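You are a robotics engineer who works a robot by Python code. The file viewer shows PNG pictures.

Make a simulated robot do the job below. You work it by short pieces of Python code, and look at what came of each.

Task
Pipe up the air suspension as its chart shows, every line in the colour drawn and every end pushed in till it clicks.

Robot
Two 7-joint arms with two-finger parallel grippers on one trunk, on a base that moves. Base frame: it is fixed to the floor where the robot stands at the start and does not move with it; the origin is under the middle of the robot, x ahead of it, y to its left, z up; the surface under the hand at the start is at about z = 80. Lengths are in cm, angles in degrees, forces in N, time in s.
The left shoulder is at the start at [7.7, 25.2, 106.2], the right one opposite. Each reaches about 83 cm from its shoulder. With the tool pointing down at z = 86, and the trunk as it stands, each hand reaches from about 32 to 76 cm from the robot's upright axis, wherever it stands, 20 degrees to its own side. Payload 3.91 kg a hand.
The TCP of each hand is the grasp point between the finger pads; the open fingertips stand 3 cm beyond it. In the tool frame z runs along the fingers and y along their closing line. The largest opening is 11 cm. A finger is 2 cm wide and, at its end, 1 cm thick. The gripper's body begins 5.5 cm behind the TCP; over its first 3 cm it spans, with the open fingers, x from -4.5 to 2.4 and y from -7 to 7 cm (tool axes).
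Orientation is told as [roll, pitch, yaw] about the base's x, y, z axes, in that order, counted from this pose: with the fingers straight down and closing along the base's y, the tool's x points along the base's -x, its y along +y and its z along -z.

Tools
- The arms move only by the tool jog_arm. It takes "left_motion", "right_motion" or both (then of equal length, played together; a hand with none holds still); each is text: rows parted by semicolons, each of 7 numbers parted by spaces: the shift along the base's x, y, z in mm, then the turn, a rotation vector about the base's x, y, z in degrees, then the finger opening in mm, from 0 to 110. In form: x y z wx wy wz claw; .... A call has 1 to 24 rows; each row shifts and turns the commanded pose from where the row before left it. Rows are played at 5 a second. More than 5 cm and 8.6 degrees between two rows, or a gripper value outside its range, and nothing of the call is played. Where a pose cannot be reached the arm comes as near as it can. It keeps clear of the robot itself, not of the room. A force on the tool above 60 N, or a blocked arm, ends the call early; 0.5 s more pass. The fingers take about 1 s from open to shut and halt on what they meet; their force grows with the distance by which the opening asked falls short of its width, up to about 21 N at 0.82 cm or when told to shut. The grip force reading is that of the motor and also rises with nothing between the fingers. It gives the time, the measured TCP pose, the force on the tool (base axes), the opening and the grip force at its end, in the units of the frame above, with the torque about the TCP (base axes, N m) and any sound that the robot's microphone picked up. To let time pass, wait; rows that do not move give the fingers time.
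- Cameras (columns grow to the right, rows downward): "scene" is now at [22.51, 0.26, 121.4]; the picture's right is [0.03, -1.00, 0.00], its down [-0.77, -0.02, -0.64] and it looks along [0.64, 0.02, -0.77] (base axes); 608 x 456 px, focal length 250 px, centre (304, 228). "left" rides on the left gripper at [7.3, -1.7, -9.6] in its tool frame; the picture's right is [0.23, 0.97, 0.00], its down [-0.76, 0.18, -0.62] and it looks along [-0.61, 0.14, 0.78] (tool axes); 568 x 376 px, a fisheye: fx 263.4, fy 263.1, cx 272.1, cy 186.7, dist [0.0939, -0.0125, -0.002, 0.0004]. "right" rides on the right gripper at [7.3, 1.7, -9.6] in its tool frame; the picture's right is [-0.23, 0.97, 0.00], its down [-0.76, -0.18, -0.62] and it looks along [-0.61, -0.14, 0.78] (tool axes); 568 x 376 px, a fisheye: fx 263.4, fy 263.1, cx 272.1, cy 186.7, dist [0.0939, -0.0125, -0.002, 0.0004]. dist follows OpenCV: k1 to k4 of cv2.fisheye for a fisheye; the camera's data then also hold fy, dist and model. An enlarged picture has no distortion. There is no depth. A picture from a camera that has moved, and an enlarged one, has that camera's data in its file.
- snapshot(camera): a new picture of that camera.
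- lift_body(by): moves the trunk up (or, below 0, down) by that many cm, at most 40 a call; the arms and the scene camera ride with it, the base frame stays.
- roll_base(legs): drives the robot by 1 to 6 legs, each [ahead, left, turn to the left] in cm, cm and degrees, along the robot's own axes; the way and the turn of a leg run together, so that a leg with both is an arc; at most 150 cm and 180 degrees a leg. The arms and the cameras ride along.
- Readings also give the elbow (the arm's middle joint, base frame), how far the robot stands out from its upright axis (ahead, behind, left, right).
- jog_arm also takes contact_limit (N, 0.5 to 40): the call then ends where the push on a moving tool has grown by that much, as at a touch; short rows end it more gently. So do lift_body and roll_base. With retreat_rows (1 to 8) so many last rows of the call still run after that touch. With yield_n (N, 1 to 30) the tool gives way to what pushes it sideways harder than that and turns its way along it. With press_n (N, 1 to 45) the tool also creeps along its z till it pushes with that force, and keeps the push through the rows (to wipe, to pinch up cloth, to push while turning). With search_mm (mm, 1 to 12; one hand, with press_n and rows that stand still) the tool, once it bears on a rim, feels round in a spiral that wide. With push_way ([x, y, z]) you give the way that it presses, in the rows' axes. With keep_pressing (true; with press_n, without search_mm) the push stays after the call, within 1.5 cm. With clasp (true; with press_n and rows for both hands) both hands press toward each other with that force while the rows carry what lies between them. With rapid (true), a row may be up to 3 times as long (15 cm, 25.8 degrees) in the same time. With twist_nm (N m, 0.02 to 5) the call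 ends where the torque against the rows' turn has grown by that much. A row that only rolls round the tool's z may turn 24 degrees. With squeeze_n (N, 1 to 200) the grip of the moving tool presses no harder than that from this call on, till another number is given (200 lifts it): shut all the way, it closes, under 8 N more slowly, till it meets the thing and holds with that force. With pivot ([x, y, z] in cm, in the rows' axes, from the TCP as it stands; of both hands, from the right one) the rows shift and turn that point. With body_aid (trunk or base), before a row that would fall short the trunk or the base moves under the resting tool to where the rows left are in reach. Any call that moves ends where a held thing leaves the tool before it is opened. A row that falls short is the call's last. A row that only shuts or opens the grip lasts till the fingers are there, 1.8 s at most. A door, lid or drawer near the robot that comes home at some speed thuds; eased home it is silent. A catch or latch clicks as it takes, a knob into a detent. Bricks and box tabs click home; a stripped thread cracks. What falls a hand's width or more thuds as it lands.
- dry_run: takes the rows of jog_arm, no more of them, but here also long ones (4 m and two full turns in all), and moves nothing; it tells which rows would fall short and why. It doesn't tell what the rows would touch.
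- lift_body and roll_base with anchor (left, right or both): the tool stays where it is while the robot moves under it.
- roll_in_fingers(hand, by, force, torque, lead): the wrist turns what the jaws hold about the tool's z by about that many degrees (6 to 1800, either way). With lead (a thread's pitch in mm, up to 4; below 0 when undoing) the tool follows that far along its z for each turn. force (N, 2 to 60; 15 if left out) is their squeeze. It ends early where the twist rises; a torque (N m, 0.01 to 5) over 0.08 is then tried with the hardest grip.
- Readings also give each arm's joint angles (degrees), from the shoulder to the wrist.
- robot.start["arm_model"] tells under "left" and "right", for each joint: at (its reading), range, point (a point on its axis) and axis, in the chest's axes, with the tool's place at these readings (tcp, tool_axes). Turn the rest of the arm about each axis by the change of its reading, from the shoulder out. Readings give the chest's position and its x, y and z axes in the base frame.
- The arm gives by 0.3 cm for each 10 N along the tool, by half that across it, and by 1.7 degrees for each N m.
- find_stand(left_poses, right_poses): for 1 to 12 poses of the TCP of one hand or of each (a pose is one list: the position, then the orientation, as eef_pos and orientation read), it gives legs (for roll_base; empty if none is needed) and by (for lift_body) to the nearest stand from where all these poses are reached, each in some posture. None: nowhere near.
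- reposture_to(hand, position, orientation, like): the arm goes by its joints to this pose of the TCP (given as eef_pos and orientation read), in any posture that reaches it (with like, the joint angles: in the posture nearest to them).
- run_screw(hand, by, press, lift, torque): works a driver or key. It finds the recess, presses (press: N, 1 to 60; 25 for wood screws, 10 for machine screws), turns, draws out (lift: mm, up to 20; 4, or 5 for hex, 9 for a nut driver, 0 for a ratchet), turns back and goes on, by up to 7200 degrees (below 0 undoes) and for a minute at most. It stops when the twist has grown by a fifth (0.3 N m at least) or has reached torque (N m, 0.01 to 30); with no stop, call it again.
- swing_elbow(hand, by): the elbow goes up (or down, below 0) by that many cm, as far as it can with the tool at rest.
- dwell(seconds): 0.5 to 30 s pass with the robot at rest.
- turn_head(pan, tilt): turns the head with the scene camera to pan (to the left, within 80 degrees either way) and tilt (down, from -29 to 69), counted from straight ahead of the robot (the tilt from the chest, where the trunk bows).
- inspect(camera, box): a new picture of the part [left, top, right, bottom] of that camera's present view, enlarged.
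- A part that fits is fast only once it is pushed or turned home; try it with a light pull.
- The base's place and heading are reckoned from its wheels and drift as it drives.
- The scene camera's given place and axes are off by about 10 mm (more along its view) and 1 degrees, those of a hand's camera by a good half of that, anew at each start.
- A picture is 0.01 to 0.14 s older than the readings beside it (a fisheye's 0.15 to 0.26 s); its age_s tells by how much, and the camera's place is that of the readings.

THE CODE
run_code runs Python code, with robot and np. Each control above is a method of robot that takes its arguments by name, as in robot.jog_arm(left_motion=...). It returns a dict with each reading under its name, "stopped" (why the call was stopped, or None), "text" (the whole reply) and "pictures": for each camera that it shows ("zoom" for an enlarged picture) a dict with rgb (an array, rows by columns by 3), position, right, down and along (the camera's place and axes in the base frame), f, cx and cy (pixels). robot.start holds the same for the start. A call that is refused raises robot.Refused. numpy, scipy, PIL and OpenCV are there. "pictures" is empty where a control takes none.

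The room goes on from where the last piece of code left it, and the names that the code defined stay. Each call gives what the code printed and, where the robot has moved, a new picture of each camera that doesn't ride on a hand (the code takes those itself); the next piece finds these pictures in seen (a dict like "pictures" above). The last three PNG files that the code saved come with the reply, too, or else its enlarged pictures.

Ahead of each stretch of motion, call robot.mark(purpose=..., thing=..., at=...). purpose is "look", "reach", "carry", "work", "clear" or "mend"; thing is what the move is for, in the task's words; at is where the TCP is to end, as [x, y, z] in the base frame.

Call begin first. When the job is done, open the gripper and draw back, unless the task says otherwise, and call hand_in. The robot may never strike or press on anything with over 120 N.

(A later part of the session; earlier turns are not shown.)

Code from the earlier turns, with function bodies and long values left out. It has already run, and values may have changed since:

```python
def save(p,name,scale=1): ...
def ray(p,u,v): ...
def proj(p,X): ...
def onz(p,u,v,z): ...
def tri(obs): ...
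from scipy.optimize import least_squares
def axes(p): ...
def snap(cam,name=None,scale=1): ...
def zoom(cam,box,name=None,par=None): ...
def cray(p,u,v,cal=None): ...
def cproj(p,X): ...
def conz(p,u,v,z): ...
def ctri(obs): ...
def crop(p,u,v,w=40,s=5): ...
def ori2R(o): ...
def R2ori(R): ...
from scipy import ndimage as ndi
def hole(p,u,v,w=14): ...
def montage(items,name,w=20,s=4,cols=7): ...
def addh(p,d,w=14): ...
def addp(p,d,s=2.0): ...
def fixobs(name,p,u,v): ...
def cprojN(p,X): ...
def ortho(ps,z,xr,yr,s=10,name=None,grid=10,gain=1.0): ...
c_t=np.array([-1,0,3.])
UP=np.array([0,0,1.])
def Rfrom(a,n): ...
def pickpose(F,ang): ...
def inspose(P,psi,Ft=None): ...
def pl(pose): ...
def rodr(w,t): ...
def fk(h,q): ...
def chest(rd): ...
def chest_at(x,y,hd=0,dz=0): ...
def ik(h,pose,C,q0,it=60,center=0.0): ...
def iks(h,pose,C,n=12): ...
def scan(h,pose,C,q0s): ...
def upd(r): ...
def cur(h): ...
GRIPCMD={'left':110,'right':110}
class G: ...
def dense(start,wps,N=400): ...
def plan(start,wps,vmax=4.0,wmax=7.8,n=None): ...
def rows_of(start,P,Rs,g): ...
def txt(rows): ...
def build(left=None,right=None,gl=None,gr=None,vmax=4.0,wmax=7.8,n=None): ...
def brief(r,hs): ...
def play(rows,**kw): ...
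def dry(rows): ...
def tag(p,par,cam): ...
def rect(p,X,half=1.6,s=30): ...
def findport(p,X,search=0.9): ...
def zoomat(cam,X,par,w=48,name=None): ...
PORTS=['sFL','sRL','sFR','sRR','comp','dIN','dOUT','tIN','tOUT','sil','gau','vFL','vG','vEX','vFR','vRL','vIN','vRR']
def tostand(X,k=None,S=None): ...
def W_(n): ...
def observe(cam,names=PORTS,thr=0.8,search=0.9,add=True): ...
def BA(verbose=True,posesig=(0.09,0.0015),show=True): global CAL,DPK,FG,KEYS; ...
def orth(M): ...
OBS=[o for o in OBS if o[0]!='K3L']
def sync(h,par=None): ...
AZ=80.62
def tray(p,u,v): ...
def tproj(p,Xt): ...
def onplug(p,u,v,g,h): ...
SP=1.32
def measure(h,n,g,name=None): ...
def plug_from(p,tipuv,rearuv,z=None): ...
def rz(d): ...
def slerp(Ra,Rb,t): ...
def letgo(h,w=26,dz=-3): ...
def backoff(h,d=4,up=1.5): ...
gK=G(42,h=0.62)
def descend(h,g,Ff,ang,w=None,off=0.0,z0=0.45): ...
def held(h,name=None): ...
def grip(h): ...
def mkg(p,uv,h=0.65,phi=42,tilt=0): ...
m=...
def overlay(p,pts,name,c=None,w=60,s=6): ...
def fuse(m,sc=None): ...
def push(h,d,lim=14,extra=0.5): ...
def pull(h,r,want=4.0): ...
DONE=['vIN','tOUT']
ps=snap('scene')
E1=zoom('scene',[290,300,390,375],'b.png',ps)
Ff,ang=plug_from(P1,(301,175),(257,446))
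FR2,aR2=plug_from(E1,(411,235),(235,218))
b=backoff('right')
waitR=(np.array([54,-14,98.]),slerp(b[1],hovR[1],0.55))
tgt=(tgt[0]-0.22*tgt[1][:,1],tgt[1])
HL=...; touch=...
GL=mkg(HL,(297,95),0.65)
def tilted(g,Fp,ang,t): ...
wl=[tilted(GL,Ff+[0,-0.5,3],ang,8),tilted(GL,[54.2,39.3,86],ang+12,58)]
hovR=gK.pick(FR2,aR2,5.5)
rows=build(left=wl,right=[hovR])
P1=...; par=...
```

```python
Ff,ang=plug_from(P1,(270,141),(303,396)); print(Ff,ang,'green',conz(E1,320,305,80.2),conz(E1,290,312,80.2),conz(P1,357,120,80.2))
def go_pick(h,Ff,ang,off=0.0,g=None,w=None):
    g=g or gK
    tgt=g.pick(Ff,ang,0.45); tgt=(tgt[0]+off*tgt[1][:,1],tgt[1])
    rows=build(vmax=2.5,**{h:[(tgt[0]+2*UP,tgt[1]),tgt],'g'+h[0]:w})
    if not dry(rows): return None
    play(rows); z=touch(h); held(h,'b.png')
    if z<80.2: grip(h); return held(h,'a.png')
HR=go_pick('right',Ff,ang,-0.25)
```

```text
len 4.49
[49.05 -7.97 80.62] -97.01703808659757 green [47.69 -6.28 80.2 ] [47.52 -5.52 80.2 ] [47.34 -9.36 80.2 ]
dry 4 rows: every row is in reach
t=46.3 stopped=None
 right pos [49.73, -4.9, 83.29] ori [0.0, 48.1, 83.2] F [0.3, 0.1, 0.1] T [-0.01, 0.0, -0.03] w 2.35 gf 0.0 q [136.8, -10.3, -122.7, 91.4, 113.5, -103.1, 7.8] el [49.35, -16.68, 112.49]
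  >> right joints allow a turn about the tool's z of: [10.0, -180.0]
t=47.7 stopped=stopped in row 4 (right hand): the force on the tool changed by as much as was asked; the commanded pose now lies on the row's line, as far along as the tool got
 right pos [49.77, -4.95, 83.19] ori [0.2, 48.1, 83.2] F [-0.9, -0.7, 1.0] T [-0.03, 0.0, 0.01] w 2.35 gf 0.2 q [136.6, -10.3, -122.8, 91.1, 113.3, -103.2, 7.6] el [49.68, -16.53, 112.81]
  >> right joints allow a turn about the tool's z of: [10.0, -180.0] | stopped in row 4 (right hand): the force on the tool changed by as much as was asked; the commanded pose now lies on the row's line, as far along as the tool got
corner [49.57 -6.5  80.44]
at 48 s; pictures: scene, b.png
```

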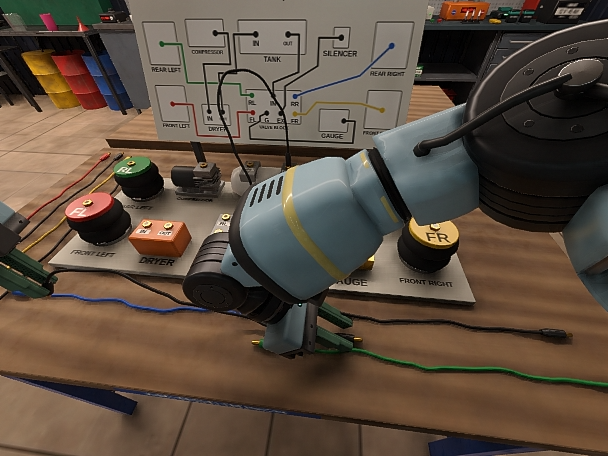

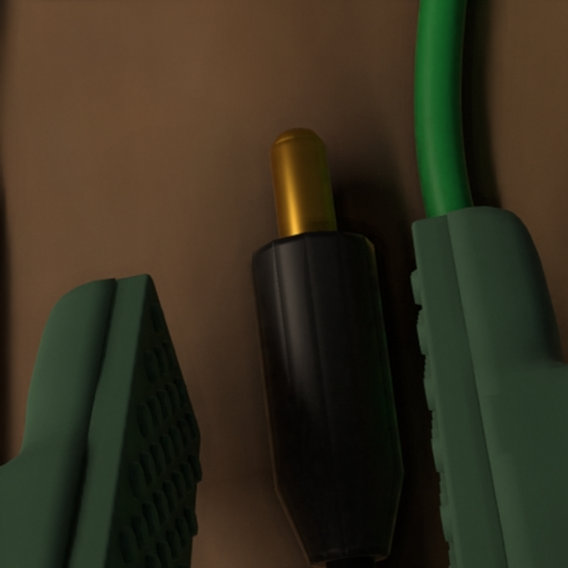

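```python
robot.mark(purpose='mend',thing='second black line, other end',at=[50.2,-5.0,82.8])
P_,R_=cur('right'); y=R_[:,1]
play({'right':[list(-y*2+[0,0,0.3])+[0,0,0,20],list(-y*2.2)+[0,0,0,19]]})
z=touch('right'); held('right','b.png')
if z<80.2: grip('right'); HR=held('right','a.png')
```

```text
t=48.4 stopped=None
 right pos [49.78, -5.04, 83.17] ori [0.0, 48.2, 82.8] F [0.1, 0.6, 0.7] T [0.01, 0.02, -0.02] w 1.99 gf 0.0 q [136.5, -10.1, -122.9, 90.6, 113.2, -103.3, 7.2] el [49.64, -16.76, 112.25]
  >> right joints allow a turn about the tool's z of: [10.0, -180.0]
t=49.5 stopped=stopped in row 3 (right hand): the force on the tool changed by as much as was asked; the commanded pose now lies on the row's line, as far along as the tool got
 right pos [49.83, -5.03, 83.15] ori [0.2, 48.2, 83.0] F [-0.1, -0.6, 1.5] T [-0.04, 0.02, 0.03] w 1.99 gf 0.1 q [136.4, -10.2, -122.9, 90.4, 113.1, -103.4, 7.1] el [49.64, -16.76, 112.25]
  >> right joints allow a turn about the tool's z of: [20.0, -180.0] | stopped in row 3 (right hand): the force on the tool changed by as much as was asked; the commanded pose now lies on the row's line, as far along as the tool got
corner [49.63 -6.59 80.4 ]
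at 50 s; pictures: scene, b.png
```

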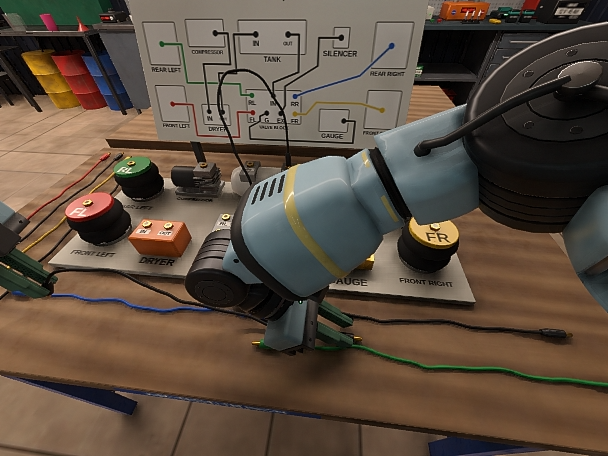

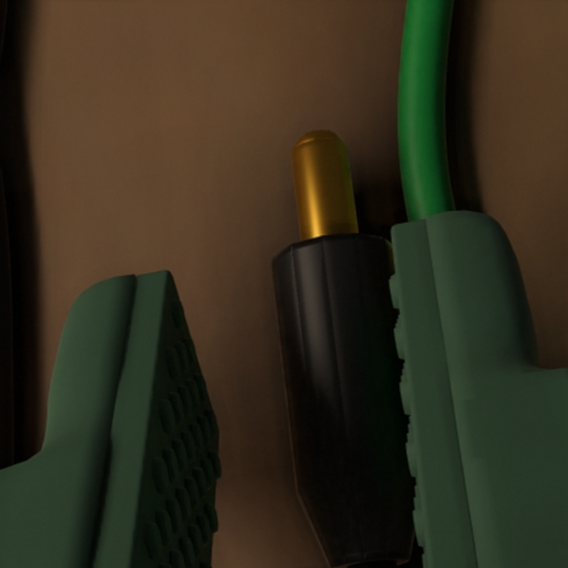

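```python
P_,R_=cur('right'); y=R_[:,1]
play({'right':[list(y*1.5+[0,0,-0.3])+[0,0,0,28],list(y*1.5)+[0,0,0,36],list(y*1.0)+[0,0,0,42],[0,0,0,0,0,0,42],[0,0,5,0,0,0,42]]})
par=sync('right'); P1=zoomat('right',Ff+[0,0.8,0],par,w=70,name='a.png')
```

```text
t=50.9 stopped=None
 right pos [49.81, -4.95, 83.54] ori [0.1, 48.2, 82.9] F [-1.1, 0.3, 0.1] T [0.04, 0.0, 0.02] w 4.14 gf 0.2 q [136.8, -10.0, -122.4, 91.3, 113.5, -103.6, 7.8] el [49.34, -16.95, 112.85]
  >> right joints allow a turn about the tool's z of: [10.0, -180.0]
at 51 s; pictures: scene, a.png
```

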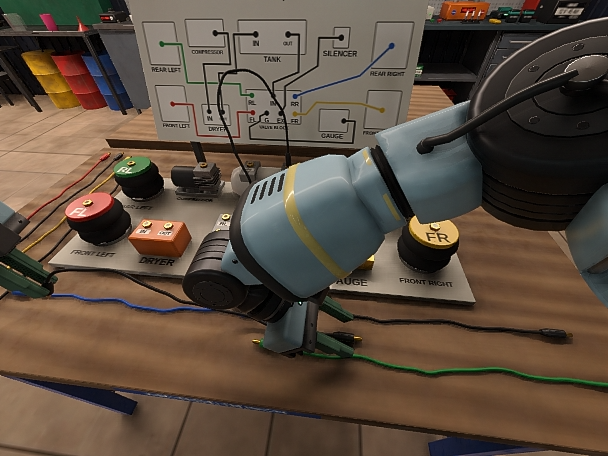

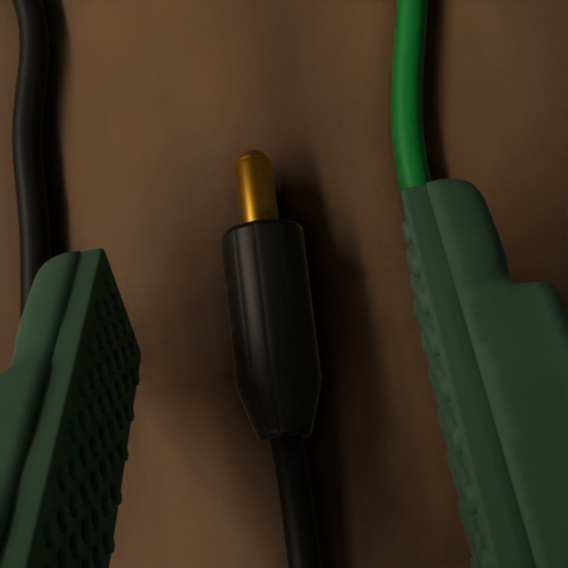

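```python
Ff,ang=plug_from(P1,(252,153),(286,436)); print(Ff,ang,'green',conz(P1,412,180,80.2))
robot.mark(purpose='reach',thing='second black line, other end',at=pl(gK.pick(Ff,ang))[:3])
tgt=gK.pick(Ff,ang,0.6); tgt=(tgt[0]-0.15*tgt[1][:,1],tgt[1])
play(build(right=[tgt],gr=lambda n:np.full(n,22.),n=3))
z=touch('right'); held('right','b.png')
if z<80.2: grip('right'); HR=held('right','a.png')
```

```text
len 4.6
[49.13 -8.24 80.62] -98.71762596833312 green [46.63 -8.45 80.2 ]
t=51.7 stopped=None
 right pos [49.76, -5.07, 83.49] ori [0.1, 47.8, 81.5] F [0.5, 0.2, -0.1] T [0.01, 0.01, 0.03] w 2.15 gf 0.0 q [136.4, -9.4, -122.3, 90.8, 114.0, -103.5, 8.3] el [49.94, -17.3, 112.49]
  >> right joints allow a turn about the tool's z of: [20.0, -180.0]
t=53.8 stopped=stopped in row 8 (right hand): the force on the tool changed by as much as was asked; the commanded pose now lies on the row's line, as far along as the tool got
 right pos [49.95, -5.05, 82.68] ori [0.0, 47.8, 81.4] F [0.1, 1.2, 1.0] T [0.03, 0.0, -0.02] w 2.15 gf 0.0 q [135.6, -9.5, -122.7, 90.5, 113.3, -103.2, 8.5] el [49.72, -17.09, 111.84]
  >> right joints allow a turn about the tool's z of: [20.0, -180.0] | stopped in row 8 (right hand): the force on the tool changed by as much as was asked; the commanded pose now lies on the row's line, as far along as the tool got
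corner [49.72 -6.58 79.92]
t=54.4 stopped=None
 right pos [49.81, -4.98, 82.83] ori [0.0, 47.8, 81.4] F [0.7, -0.5, -0.7] T [-0.02, 0.01, 0.0] w 1.16 gf 21.3 q [135.6, -9.7, -122.7, 90.3, 113.3, -103.2, 8.4] el [49.98, -17.06, 111.92]
  >> right joints allow a turn about the tool's z of: [20.0, -180.0]
corner [49.58 -6.51 80.07]
at 54 s; pictures: scene, b.png, a.png
```

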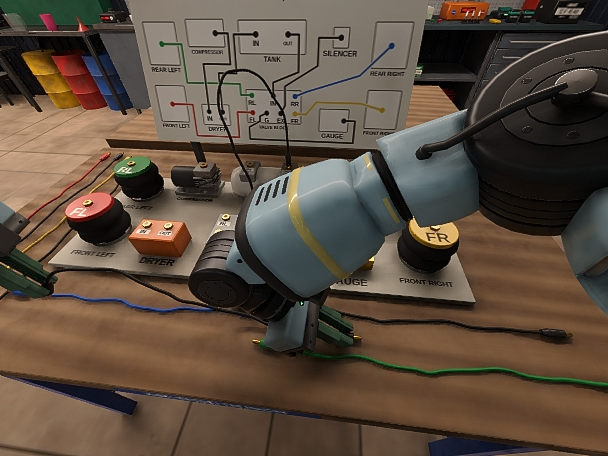

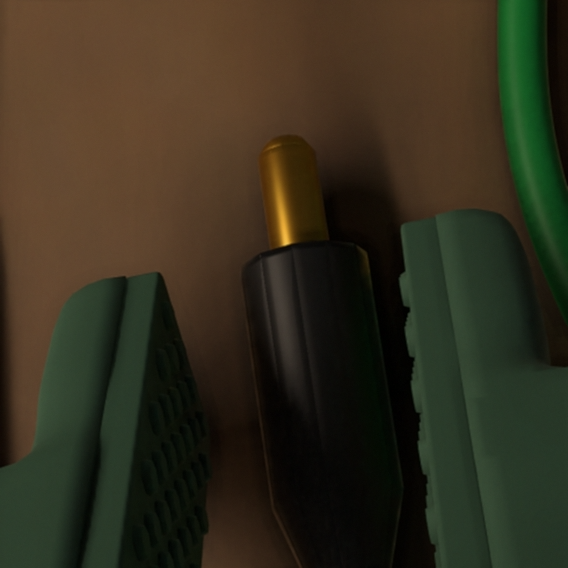

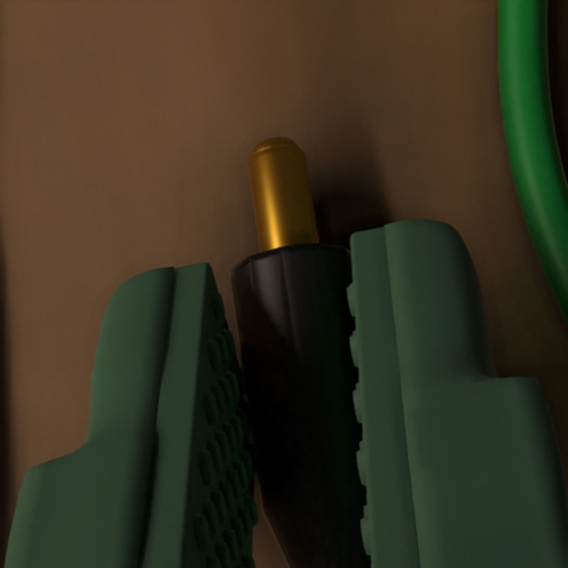

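```python
GR=mkg(HR,(274,141),0.65)
PR_,RR_=cur('right'); PL_,RL_=cur('left')
preR=GR.ins(W_('sil'),30,SP+1.2); preL=GL.ins(W_('vEX'),-15,SP+1.2)
wr=[(PR_+[0.5,-0.5,5],slerp(RR_,preR[1],0.08)),(np.array([62,-10,96.]),slerp(RR_,preR[1],0.6)),(preR[0]+[-2.5,-1,3],slerp(RR_,preR[1],0.97)),preR]
wl=[(PL_+[0.5,-3,3],slerp(RL_,preL[1],0.15)),(np.array([57,22,96.]),slerp(RL_,preL[1],0.65)),(preL[0]+[-2.5,1.5,2.5],slerp(RL_,preL[1],0.97)),preL]
rows=build(left=wl,right=wr)
if dry(rows):
    robot.mark(purpose='carry',thing='black line to silencer and valve block EX',at=pl(GR.ins(W_('sil'),30))[:3])
    play(rows)
    mR=measure('right','sil',GR,'a.png'); mL=measure('left','vEX',GL,'b.png'); print(fuse(mR),fuse(mL))
    ps=snap('scene'); P10=zoomat('scene',W_('sil')+[0,0,2],ps,name='c.png')
```

```text
tip tool [1.35 0.03 4.64] along 2.79
dry 16 rows: every row is in reach
t=58.1 stopped=None
 left pos [64.25, 7.84, 91.84] ori [-0.2, -41.8, -14.9] F [0.4, 0.2, 0.3] T [-0.04, 0.01, -0.02] w 1.16 gf 21.0 q [-45.1, 146.7, 75.7, 120.5, 52.9, -68.2, 83.2] el [46.69, 40.91, 111.91]
 right pos [80.24, -12.65, 91.99] ori [0.2, -42.1, 29.7] F [-0.8, -0.1, 0.7] T [0.0, -0.01, 0.0] w 1.16 gf 20.9 q [134.4, 31.2, -109.3, 83.6, 81.6, -39.9, 30.7] el [47.3, -40.0, 111.51]
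  >> left joints allow a turn about the tool's z of: [250.0, -100.0] | right joints allow a turn about the tool's z of: [140.0, -200.0]
score 0.9 tip [ 81.87 -11.67  87.43] map [ 82.03 -11.46  86.33] onz [ 81.49 -11.54  86.33] nearest [ 81.86 -11.37  86.11] axis [-0.  0. -1.]
score 0.86 tip [66.5   7.36 87.09] map [66.42  7.24 85.77] onz [66.54  7.36 85.77] nearest [66.47  7.37 85.82] axis [-0. -0. -1.]
[-0.01  0.3  -1.31] [-0.03  0.01 -1.26]
at 58 s; pictures: scene, a.png, b.png, c.png
```

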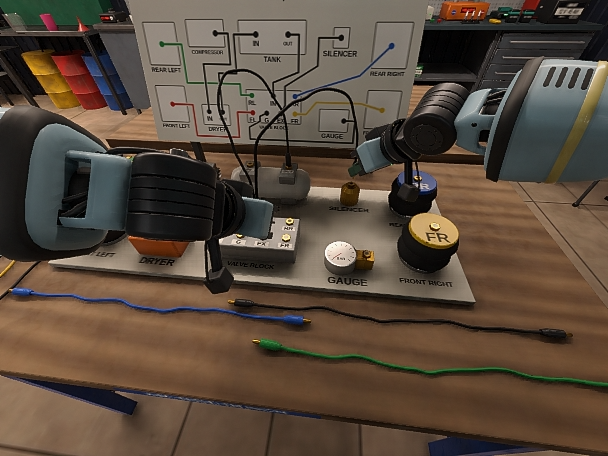

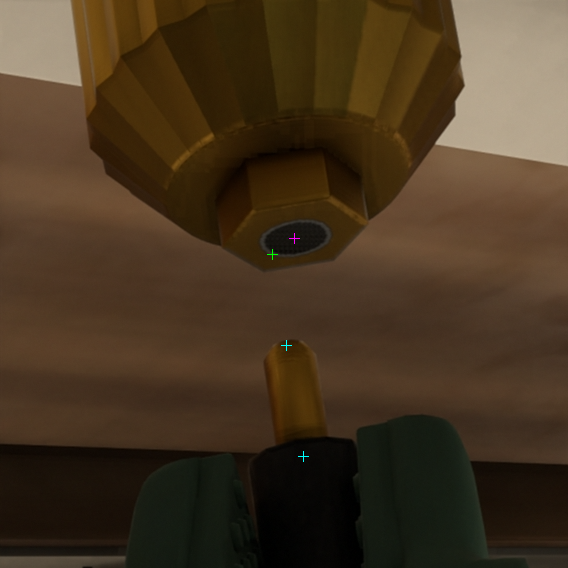

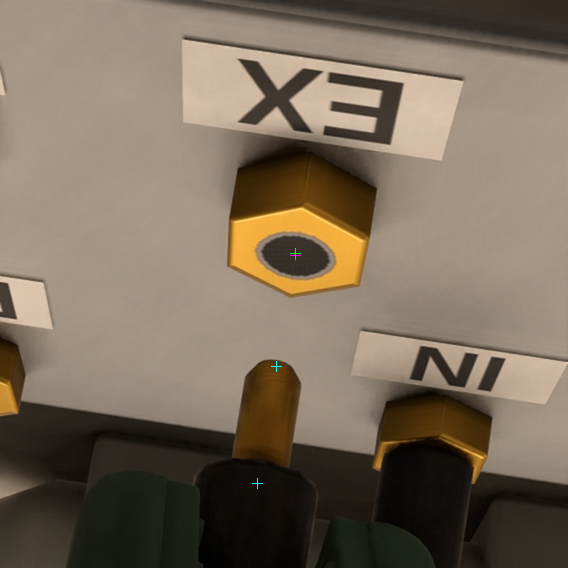

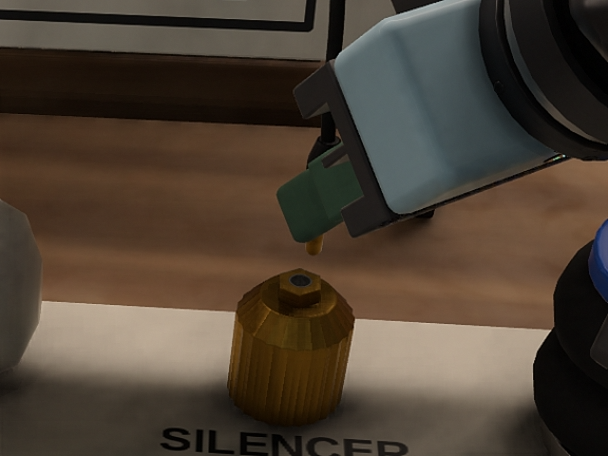

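```python
def ringfit(p,Y):
    s=100; im,g=rect(p,Y,0.65,s); a=im.astype(np.float32); gold=ndi.gaussian_filter(a[...,0]*.5+a[...,1]*.5-a[...,2],0.8)
    th=np.linspace(0,2*np.pi,72,endpoint=False); rr=np.arange(0.25,0.55,0.004); pts=[]
    for t in th:
        x,y=rr*np.cos(t),rr*np.sin(t); v=ndi.map_coordinates(gold,[(0.65-x)*s,(0.65-y)*s],order=1)
        lo,hi=v[:6].mean(),v[-14:].mean()
        if hi-lo<8: continue
        k=np.nonzero(v>(lo+hi)/2)[0]
        if len(k)==0 or k[0]==0: continue
        k=k[0]; r=rr[k-1]+0.004*((lo+hi)/2-v[k-1])/(v[k]-v[k-1]); pts.append((r*np.cos(t),r*np.sin(t)))
    pts=np.array(pts)
    x=least_squares(lambda x:np.hypot(pts[:,0]-x[0],pts[:,1]-x[1])-x[2],[0,0,.37],loss='soft_l1',f_scale=0.01).x
    o,d=cray(p,*cprojN(p,Y[None])[0]); hd=np.array([-d[1],d[0]]); hd/=np.linalg.norm(hd); q=pts-x[:2]; rad=np.hypot(*q.T); side=np.abs(q@hd)/rad>0.7
    return Y+[x[0],x[1],0],x[2],np.median(rad[side]),len(pts)
for nm,mm in (('tOUT',m),('sil',mR),('vEX',mL)):
    Y,r1,r2,k=ringfit(mm[4],mm[2]); o,d=cray(mm[4],*mm[5]); print(nm,Y-mm[2],round(r1,4),round(r2,4),k,'depth onz',round(np.linalg.norm(Y-o),2),'depth map',round((mm[1]-o)@d,2),'R at map depth',round(r2*((mm[1]-o)@d)/np.linalg.norm(Y-o),4))
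for o_ in OBS:
    if o_[1]['cam']=='left' and o_[1]['stand']==1 and o_[0] in PORTS and np.linalg.norm(W_(o_[0])-o_[1]['op'])<24:
        X=W_(o_[0]); Y=conz(o_[1],o_[2],o_[3],X[2]); Y,r1,r2,k=ringfit(o_[1],Y); o,d=cray(o_[1],o_[2],o_[3]); print(o_[0],round(r2*((X-o)@d)/np.linalg.norm(Y-o),4),k)
uvs,sc,Y=findport(P10,W_('sil')); d=fuse(mR,(P10,uvs,(313,252))); print(d,fuse(mR))
```

```text
tOUT [-0.    0.01  0.  ] 0.4162 0.4159 72 depth onz 16.16 depth map 16.33 R at map depth 0.4203
sil [-0.  0.  0.] 0.4107 0.4122 72 depth onz 16.14 depth map 16.6 R at map depth 0.4239
vEX [-0.  0.  0.] 0.4211 0.4244 72 depth onz 15.18 depth map 15.09 R at map depth 0.4219
vEX 0.4148 72
vFR 0.4109 72
vRL 0.4186 72
vIN 0.4195 72
vRR 0.4164 72
[ 0.01  0.31 -1.31] [-0.01  0.3  -1.31]
at 58 s; pictures: none, as the robot has not moved
```

```python
def seat(h,n,g,d,what):
    P_,R_=cur(h); robot.mark(purpose='work',thing=what,at=[round(float(x),1) for x in P_+d-UP*SP])
    r=push(h,d); ok='snap' in r['text'] or 'click' in r['text']
    P_,R_=cur(h); print('front-port',P_+R_@g.F-W_(n))
    if ok:
        r=pull(h,r); P_,R_=cur(h); print('front-port',P_+R_@g.F-W_(n))
        ok=r[h+'_mean force'][2]<-2.0
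        if ok: DONE.append(n)
    print(n,'HOLDS' if ok else 'NOT CONFIRMED'); return ok
ok=seat('right','sil',GR,d,'black line into silencer'); held('right','a.png')
if ok:
    letgo('right')
    mL=measure('left','vEX',GL); ok=seat('left','vEX',GL,fuse(mL),'black line into valve block EX'); held('left','b.png')
```

```text
t=61.5 stopped=None
 right pos [80.16, -12.37, 89.17] ori [0.1, -42.7, 30.0] F [-3.0, -2.6, 9.7] T [0.03, -0.08, 0.0] w 1.16 gf 20.7 q [131.3, 30.8, -109.6, 83.3, 77.4, -37.5, 33.1] el [47.64, -39.8, 110.07]
  >> right joints allow a turn about the tool's z of: [150.0, -200.0] | heard: snap
front-port [-0.02  0.16 -0.16]
t=62.5 stopped=None
 right pos [80.21, -12.36, 89.21] ori [0.4, -42.0, 29.7] F [-3.5, 0.0, -1.3] T [0.04, 0.08, 0.03] w 1.16 gf 20.4 q [132.4, 30.3, -110.8, 82.8, 79.8, -37.5, 32.1] el [47.77, -39.6, 110.74]
  >> left_mean force: [-0.28, 0.37, -0.59] | right_mean force: [-4.13, -0.12, -0.26] | right joints allow a turn about the tool's z of: [150.0, -200.0]
front-port [-0.01  0.16 -0.15]
sil NOT CONFIRMED
at 63 s; pictures: scene, a.png
```

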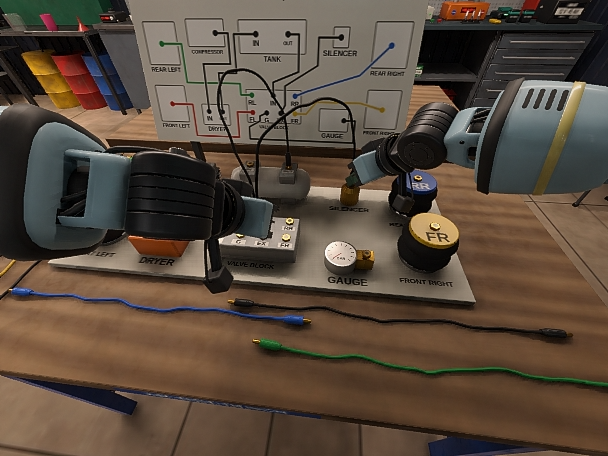

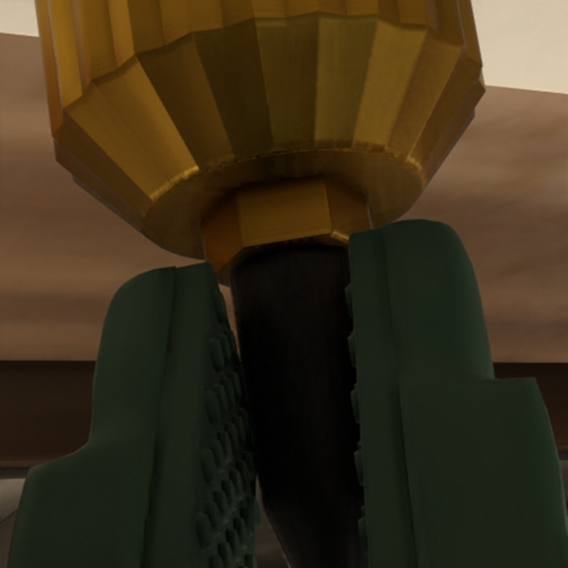

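```python
def pull(h,r,want=4.0):
    up=max(r[h+'_wrist_force'][2],0)*0.72+3.6
    r=play({h:[[0,0,up/3,0,0,0,0]]*3+[[0,0,0,0,0,0,0]]*2})
    if r[h+'_mean force'][2]>-2.0: r=play({h:[[0,0,2.8,0,0,0,0]]+[[0,0,0,0,0,0,0]]*2})
    return r
r=play({'right':[[0,0,3,0,0,0,0]]+[[0,0,0,0,0,0,0]]*2})
if r['right_mean force'][2]<-2:
    DONE.append('sil'); robot.mark(purpose='clear',thing='black line at silencer',at=pl(cur('right'))[:3]); letgo('right')
    mL=measure('left','vEX',GL); print(fuse(mL)); ok=seat('left','vEX',GL,fuse(mL),'black line into valve block EX'); held('left','b.png')
    ps=snap('scene'); E1=zoom('scene',[240,285,340,360],'a.png',ps); E2=zoom('scene',[0,255,100,330],'c.png',ps)
```

```text
t=63.2 stopped=None
 right pos [80.32, -12.29, 89.33] ori [0.3, -41.4, 29.8] F [-2.4, 0.2, -7.2] T [-0.03, 0.18, 0.05] w 1.16 gf 20.7 q [132.5, 30.2, -110.7, 82.7, 80.1, -37.9, 31.8] el [47.77, -39.6, 110.74]
  >> left_mean force: [-0.19, 0.26, 0.18] | right_mean force: [-2.34, 0.23, -6.26] | right joints allow a turn about the tool's z of: [140.0, -200.0]
t=63.9 stopped=None
 right pos [80.49, -12.26, 89.45] ori [0.1, -41.9, 29.9] F [-0.1, 0.1, 0.5] T [0.02, -0.01, -0.01] w 2.67 gf 0.1 q [132.6, 30.2, -110.6, 82.6, 79.7, -37.7, 32.0] el [47.82, -39.47, 110.5]
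  >> right joints allow a turn about the tool's z of: [150.0, -200.0]
score 0.86 tip [66.5   7.37 87.09] map [66.42  7.24 85.77] onz [66.49  7.32 85.77] nearest [66.45  7.32 85.8 ] axis [-0. -0. -1.]
[-0.05 -0.05 -1.29]
t=67.0 stopped=None
 left pos [64.34, 7.84, 89.15] ori [-0.1, -42.9, -14.8] F [0.7, 2.6, 13.1] T [0.0, -0.24, 0.04] w 1.17 gf 20.9 q [-51.4, 146.4, 77.1, 120.4, 46.5, -69.4, 83.6] el [46.9, 40.93, 108.95]
  >> left joints allow a turn about the tool's z of: [250.0, -90.0] | heard: snap
front-port [ 0.01  0.04 -0.02]
t=68.0 stopped=None
 left pos [64.37, 7.83, 89.34] ori [0.0, -41.4, -15.0] F [-0.3, 1.9, -9.0] T [0.17, 0.2, 0.03] w 1.17 gf 21.0 q [-50.7, 146.8, 77.1, 119.8, 48.9, -69.4, 82.7] el [47.36, 41.33, 109.43]
  >> left_mean force: [-0.12, 1.86, -8.44] | right_mean force: [0.13, -0.2, 0.15] | left joints allow a turn about the tool's z of: [250.0, -100.0]
front-port [-0.05  0.06  0.12]
vEX HOLDS
at 68 s; pictures: scene, b.png, a.png, c.png
```

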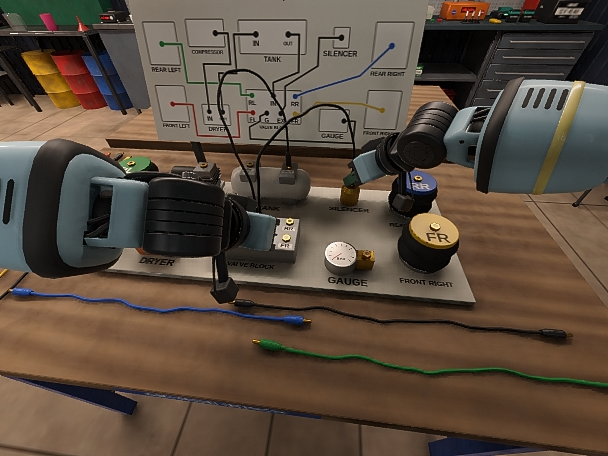

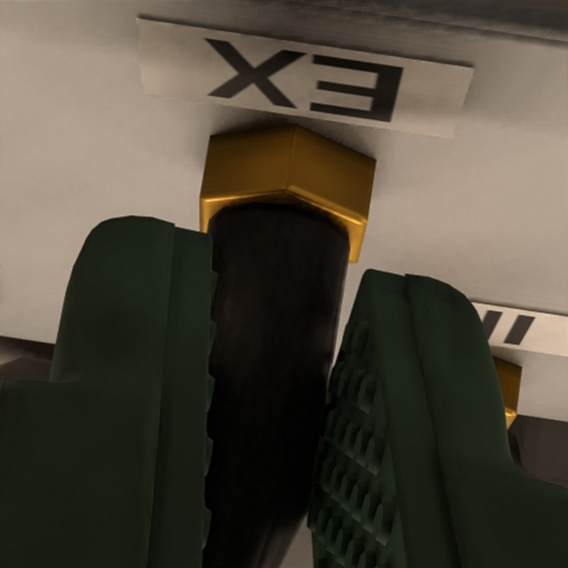

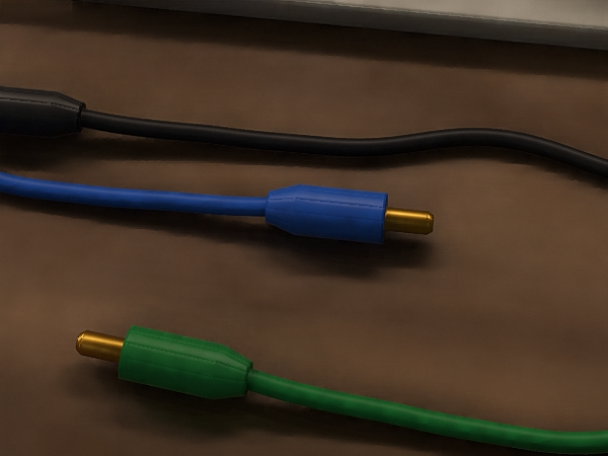

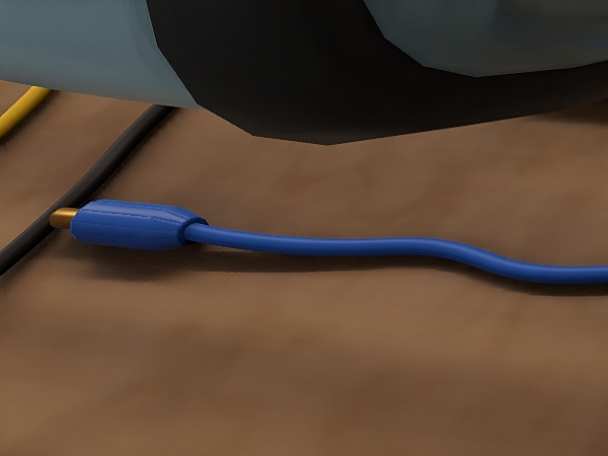

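```python
FL2,aL2=plug_from(E2,(53,218),(197,231)); FR2,aR2=plug_from(E1,(433,223),(267,207)); print(FL2,aL2,FR2,aR2,'K1',conz(E1,300,145,80.2))
robot.mark(purpose='clear',thing='black line at valve block EX',at=pl(backoff('left'))[:3])
letgo('left',dz=-4)
hovL=gK.pick(FL2,aL2,5.5); hovR=gK.pick(FR2,aR2,5.5)
bl=backoff('left'); br=backoff('right'); waitR=(np.array([54,-12,98.]),slerp(br[1],hovR[1],0.55))
wl=[bl,(np.array([55,27,98.]),slerp(bl[1],hovL[1],0.45)),hovL]
wr=[br,(np.array([67,-16,100.]),slerp(br[1],hovR[1],0.2)),waitR]
rows=build(left=wl,right=wr,gl=26,gr=22)
dry(build(right=wr+[hovR,gK.pick(FR2,aR2)]))
if dry(rows):
    robot.mark(purpose='reach',thing='blue line',at=pl(gK.pick(FL2,aL2))[:3])
    play(rows)
    par=sync('left'); P1=zoomat('left',FL2+[0,-0.8,0],par,w=60,name='a.png')
```

```text
len 4.69
len 4.5
[57.8  51.75 80.62] 84.3792729258158 [52.1  -0.25 80.62] -95.91569388118124 K1 [54.41  2.13 80.2 ]
t=68.8 stopped=None
 left pos [64.43, 7.76, 89.31] ori [0.2, -41.8, -15.2] F [0.5, -0.4, 0.0] T [-0.01, -0.01, 0.05] w 2.56 gf 0.1 q [-50.7, 147.0, 77.1, 119.9, 48.3, -69.4, 83.0] el [47.5, 40.79, 109.01]
  >> left joints allow a turn about the tool's z of: [250.0, -100.0]
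dry 18 rows: right hand would fall short: row 14, 15, 16, 17, 18 (row 14: the arm would meet the other arm; short by 3.7 cm and 8.0 degrees; no clear posture reaches the last pose from here; it does with the base 7.1 cm ahead and 7.1 to the left and the trunk moved by -15.0; with body_aid the robot looks for a place from which the rows are in reach)
dry 18 rows: every row is in reach
t=72.8 stopped=None
 left pos [57.49, 48.53, 88.11] ori [0.1, 47.9, -95.5] F [-1.3, -0.1, 0.5] T [-0.01, -0.04, -0.02] w 2.56 gf 0.0 q [-28.1, 119.7, 42.8, 114.4, 60.7, -99.7, -43.7] el [34.89, 53.14, 113.37]
 right pos [54.1, -11.83, 98.16] ori [-11.6, 7.5, 58.5] F [-0.8, 0.4, 0.6] T [-0.06, -0.02, 0.0] w 2.26 gf 0.0 q [150.7, 26.7, -103.3, 114.0, 105.9, -92.0, 23.6] el [45.37, -37.45, 120.48]
  >> left joints allow a turn about the tool's z of: [140.0, -220.0] | right joints allow a turn about the tool's z of: [150.0, -200.0]
at 73 s; pictures: scene, a.png
```

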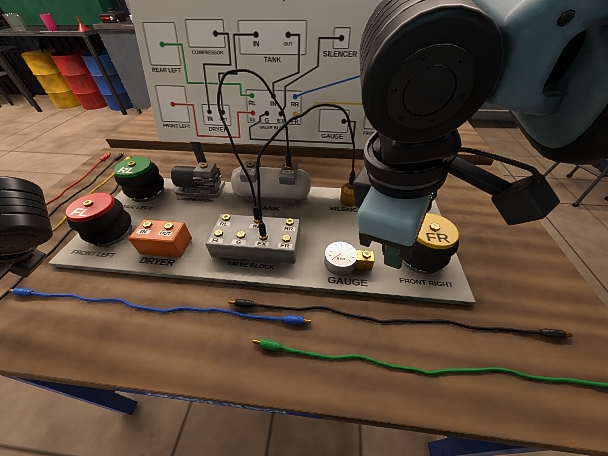

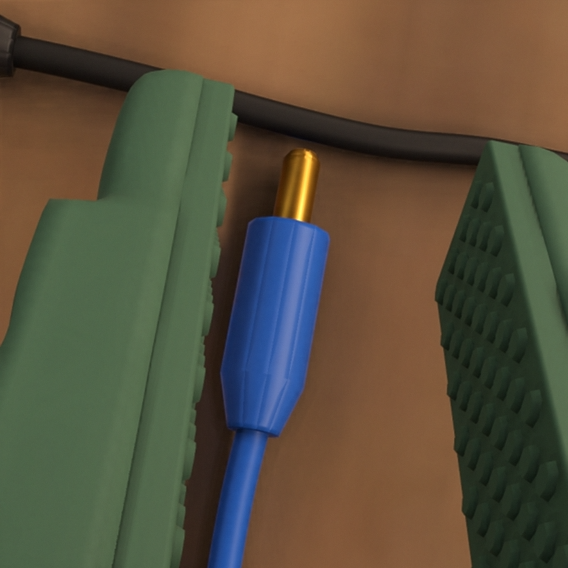

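```python
Ff,ang=plug_from(P1,(302,151),(252,430)); print(Ff,ang)
HL=go_pick('left',Ff,ang)
```

```text
len 4.5
[57.77 51.94 80.62] 83.74914085039248
dry 4 rows: every row is in reach
t=74.2 stopped=None
 left pos [57.34, 48.62, 83.3] ori [0.1, 47.9, -95.9] F [0.5, 0.5, 0.2] T [0.0, 0.01, 0.02] w 2.56 gf 0.2 q [-34.0, 121.6, 40.6, 112.7, 57.7, -94.7, -39.0] el [36.26, 52.66, 111.81]
  >> left joints allow a turn about the tool's z of: [140.0, -220.0]
t=76.0 stopped=stopped in row 7 (left hand): the force on the tool changed by as much as was asked; the commanded pose now lies on the row's line, as far along as the tool got
 left pos [57.44, 48.87, 82.73] ori [0.1, 47.9, -96.0] F [-0.1, 0.0, -0.9] T [0.01, -0.02, 0.03] w 2.56 gf 0.1 q [-34.6, 122.0, 40.3, 112.2, 57.4, -94.1, -38.7] el [36.54, 52.4, 111.58]
  >> left joints allow a turn about the tool's z of: [140.0, -220.0] | stopped in row 7 (left hand): the force on the tool changed by as much as was asked; the commanded pose now lies on the row's line, as far along as the tool got
corner [57.61 50.42 79.98]
t=76.8 stopped=None
 left pos [57.48, 48.79, 82.77] ori [0.2, 47.9, -96.0] F [-0.6, -0.9, -0.3] T [0.04, 0.0, 0.0] w 1.12 gf 21.5 q [-34.7, 122.1, 40.4, 112.0, 57.5, -94.0, -38.7] el [36.35, 52.07, 111.64]
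  >> left joints allow a turn about the tool's z of: [140.0, -220.0]
corner [57.65 50.34 80.02]
at 77 s; pictures: scene, b.png, a.png
```

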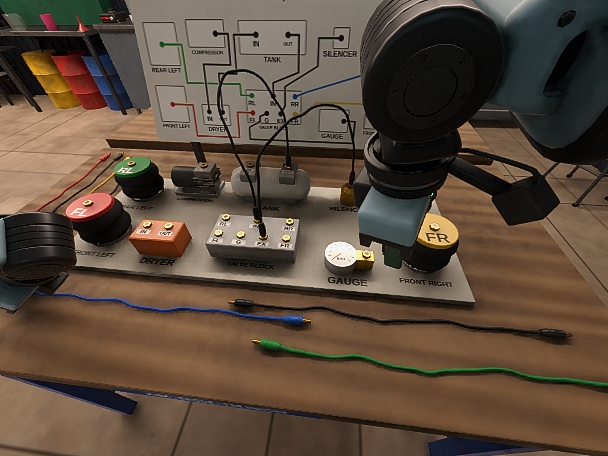

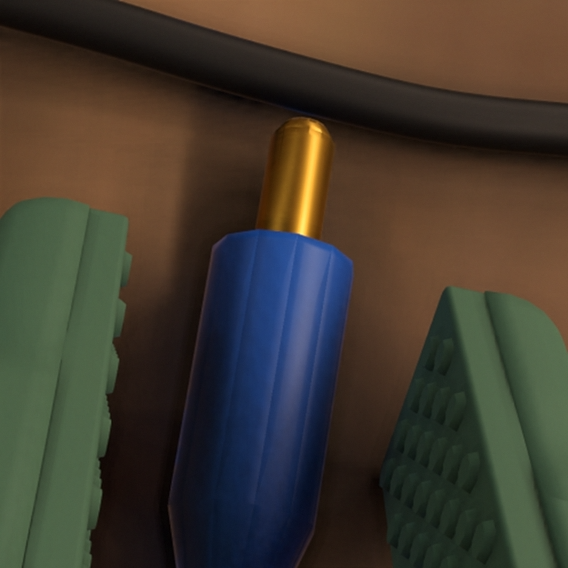

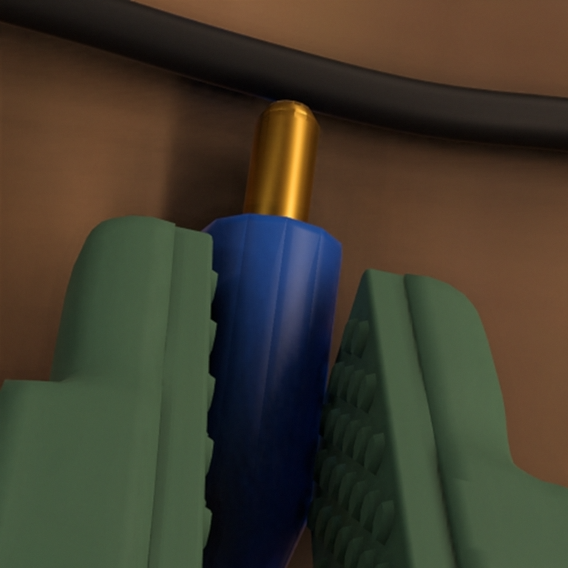

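```python
GL=mkg(HL,(290,103),0.65)
wl=[tilted(GL,Ff+[-0.2,-1,3],ang,8),tilted(GL,[56.5,43.5,86],ang+12,58)]
hovR=gK.pick(FR2+[-0.2,-2.5,0],aR2,5.5)
rows=build(left=wl,right=[hovR])
dry(build(right=[hovR,gK.pick(FR2,aR2)]))
if dry(rows):
    robot.mark(purpose='reach',thing='blue line, other end',at=pl(gK.pick(FR2+[-0.2,-2.5,0],aR2))[:3])
    play(rows)
    par=sync('right'); P1=zoomat('right',FR2+[0,-1.7,0],par,w=70,name='a.png'); snap('right','b.png',1.5)
```

```text
tip tool [ 1.55 -0.09  4.87] along 3.09
dry 9 rows: right hand would fall short: row 7 (row 7: the arm would meet the robot's body; short by 3.2 cm and 5.0 degrees; no clear posture reaches the last pose from here; it does with the base 7.1 cm ahead and 7.1 to the left; it does with the tool turned by [11.0, 6.0, -8.0] degrees about the base axes; with body_aid the robot looks for a place from which the rows are in reach)
dry 9 rows: right hand would fall short: row 8, 9 (row 8: the arm would meet the robot's body; short by 0.7 cm and 2.0 degrees; the last pose is in reach with the trunk moved by 10.0 cm; with body_aid the robot looks for a place from which the rows are in reach)
at 77 s; pictures: scene
```

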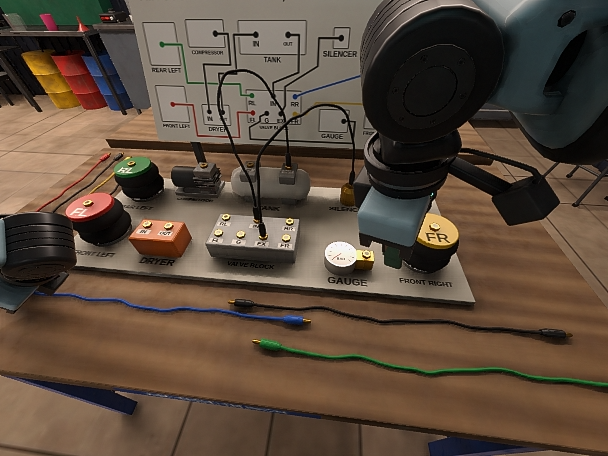

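```python
for phi in (48,52,56,60):
    for dy in (0,-2.5):
        g=G(phi,h=0.62,d=1.8); F_=FR2+[0,dy,0]; print(phi,dy,end=' '); dry(build(right=[g.pick(F_,aR2,4.5),g.pick(F_,aR2)]))
```

```text
48 0 dry 8 rows: right hand would fall short: row 6 (row 6: the arm would meet the robot's body; short by 1.0 cm and 3.0 degrees; the last pose is in reach with the trunk moved by 5.0 cm; with body_aid the robot looks for a place from which the rows are in reach)
48 -2.5 dry 8 rows: every row is in reach
52 0 dry 8 rows: every row is in reach
52 -2.5 dry 8 rows: every row is in reach
56 0 dry 8 rows: every row is in reach
56 -2.5 dry 8 rows: every row is in reach
60 0 dry 8 rows: every row is in reach
60 -2.5 dry 7 rows: every row is in reach
at 77 s; pictures: scene
```

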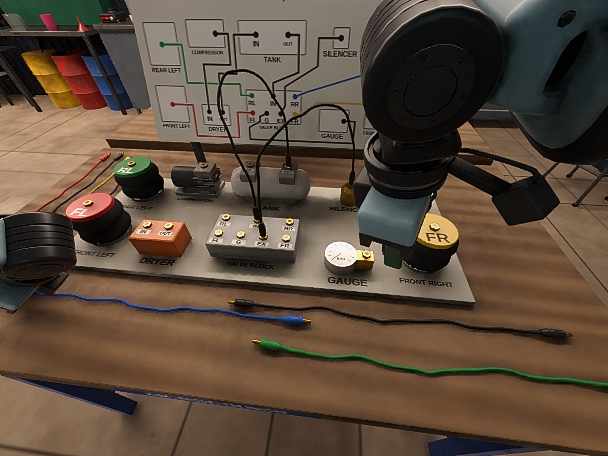

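```python
g52=G(52,h=0.62,d=1.88)
hovR=g52.pick(FR2+[-0.2,-2.0,0],aR2,4.5)
rows=build(left=wl,right=[hovR])
if dry(rows):
    robot.mark(purpose='reach',thing='blue line, other end',at=pl(g52.pick(FR2+[-0.2,-2.0,0],aR2))[:3])
    play(rows)
    par=sync('right'); P1=zoomat('right',FR2+[0,-1.7,0],par,w=70,name='a.png'); snap('right','b.png',1.5)
```

```text
dry 9 rows: every row is in reach
t=79.1 stopped=None
 left pos [56.25, 43.44, 89.99] ori [0.2, -10.1, -84.1] F [-0.4, -0.1, -0.8] T [0.0, -0.03, 0.0] w 1.12 gf 20.8 q [-22.4, 102.9, 53.6, 104.7, 105.4, -81.1, -60.1] el [26.72, 57.27, 109.87]
 right pos [52.17, 0.6, 87.47] ori [0.2, 38.0, 84.1] F [0.3, -0.3, -0.6] T [0.02, 0.02, -0.03] w 2.26 gf 0.0 q [137.8, -11.1, -113.2, 82.9, 111.9, -104.9, 2.8] el [49.12, -16.24, 113.46]
  >> left joints allow a turn about the tool's z of: [110.0, -230.0] | right joints allow a turn about the tool's z of: [0.0, -170.0]
at 79 s; pictures: scene, a.png, b.png
```

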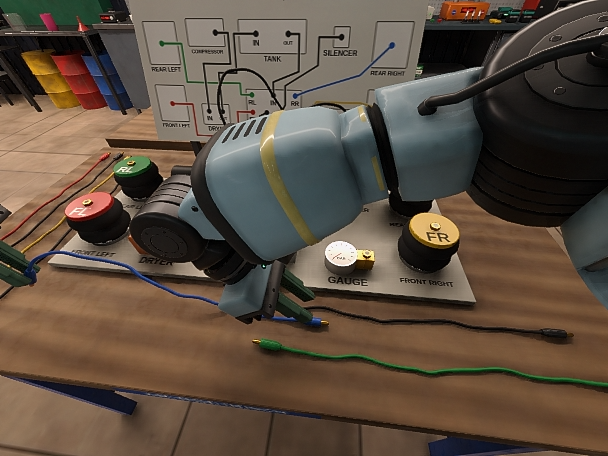

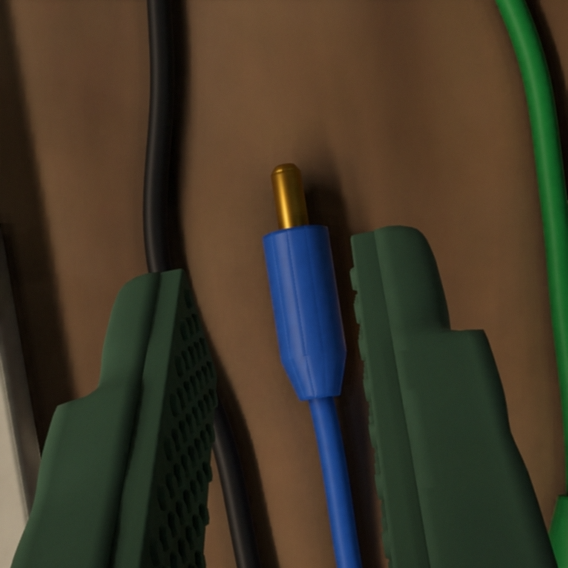

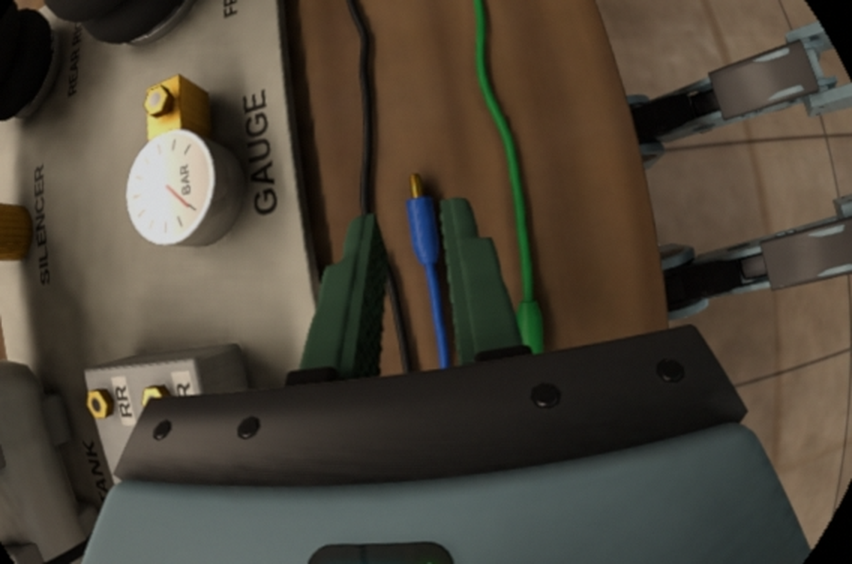

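```python
Ff,ang=plug_from(P1,(285,165),(321,398)); print(Ff,ang,conz(P1,160,270,80.2),conz(P1,222,420,80.2))
HR=go_pick('right',Ff,ang,0.15,g=g52)
```

```text
len 4.53
[51.53 -3.04 80.62] -97.02789653049702 [54.36 -3.22 80.2 ] [53.97  0.01 80.2 ]
dry 3 rows: every row is in reach
t=80.1 stopped=None
 right pos [52.04, -0.06, 83.39] ori [-0.2, 37.8, 82.8] F [0.5, 0.2, -0.3] T [-0.05, 0.0, -0.01] w 2.26 gf 0.1 q [133.7, -10.7, -115.9, 83.9, 108.8, -101.8, 5.0] el [50.04, -16.3, 111.08]
  >> right joints allow a turn about the tool's z of: [20.0, -180.0]
t=81.7 stopped=stopped in row 5 (right hand): the force on the tool changed by as much as was asked; the commanded pose now lies on the row's line, as far along as the tool got
 right pos [51.97, -0.12, 82.91] ori [-0.2, 37.9, 82.9] F [-0.4, 0.4, 0.7] T [-0.01, 0.02, 0.05] w 2.26 gf 0.1 q [133.2, -10.7, -116.1, 83.7, 108.4, -101.6, 5.1] el [49.54, -16.53, 110.71]
  >> right joints allow a turn about the tool's z of: [30.0, -180.0] | stopped in row 5 (right hand): the force on the tool changed by as much as was asked; the commanded pose now lies on the row's line, as far along as the tool got
corner [51.85 -1.17 79.93]
t=82.2 stopped=None
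 right pos [51.98, -0.12, 82.91] ori [-0.2, 37.9, 82.9] F [0.2, -0.3, 0.2] T [0.02, 0.0, 0.0] w 1.19 gf 21.0 q [133.2, -10.7, -116.1, 83.7, 108.4, -101.6, 5.1] el [49.54, -16.53, 110.71]
  >> right joints allow a turn about the tool's z of: [30.0, -180.0]
corner [51.86 -1.17 79.93]
at 82 s; pictures: scene, b.png, a.png
```

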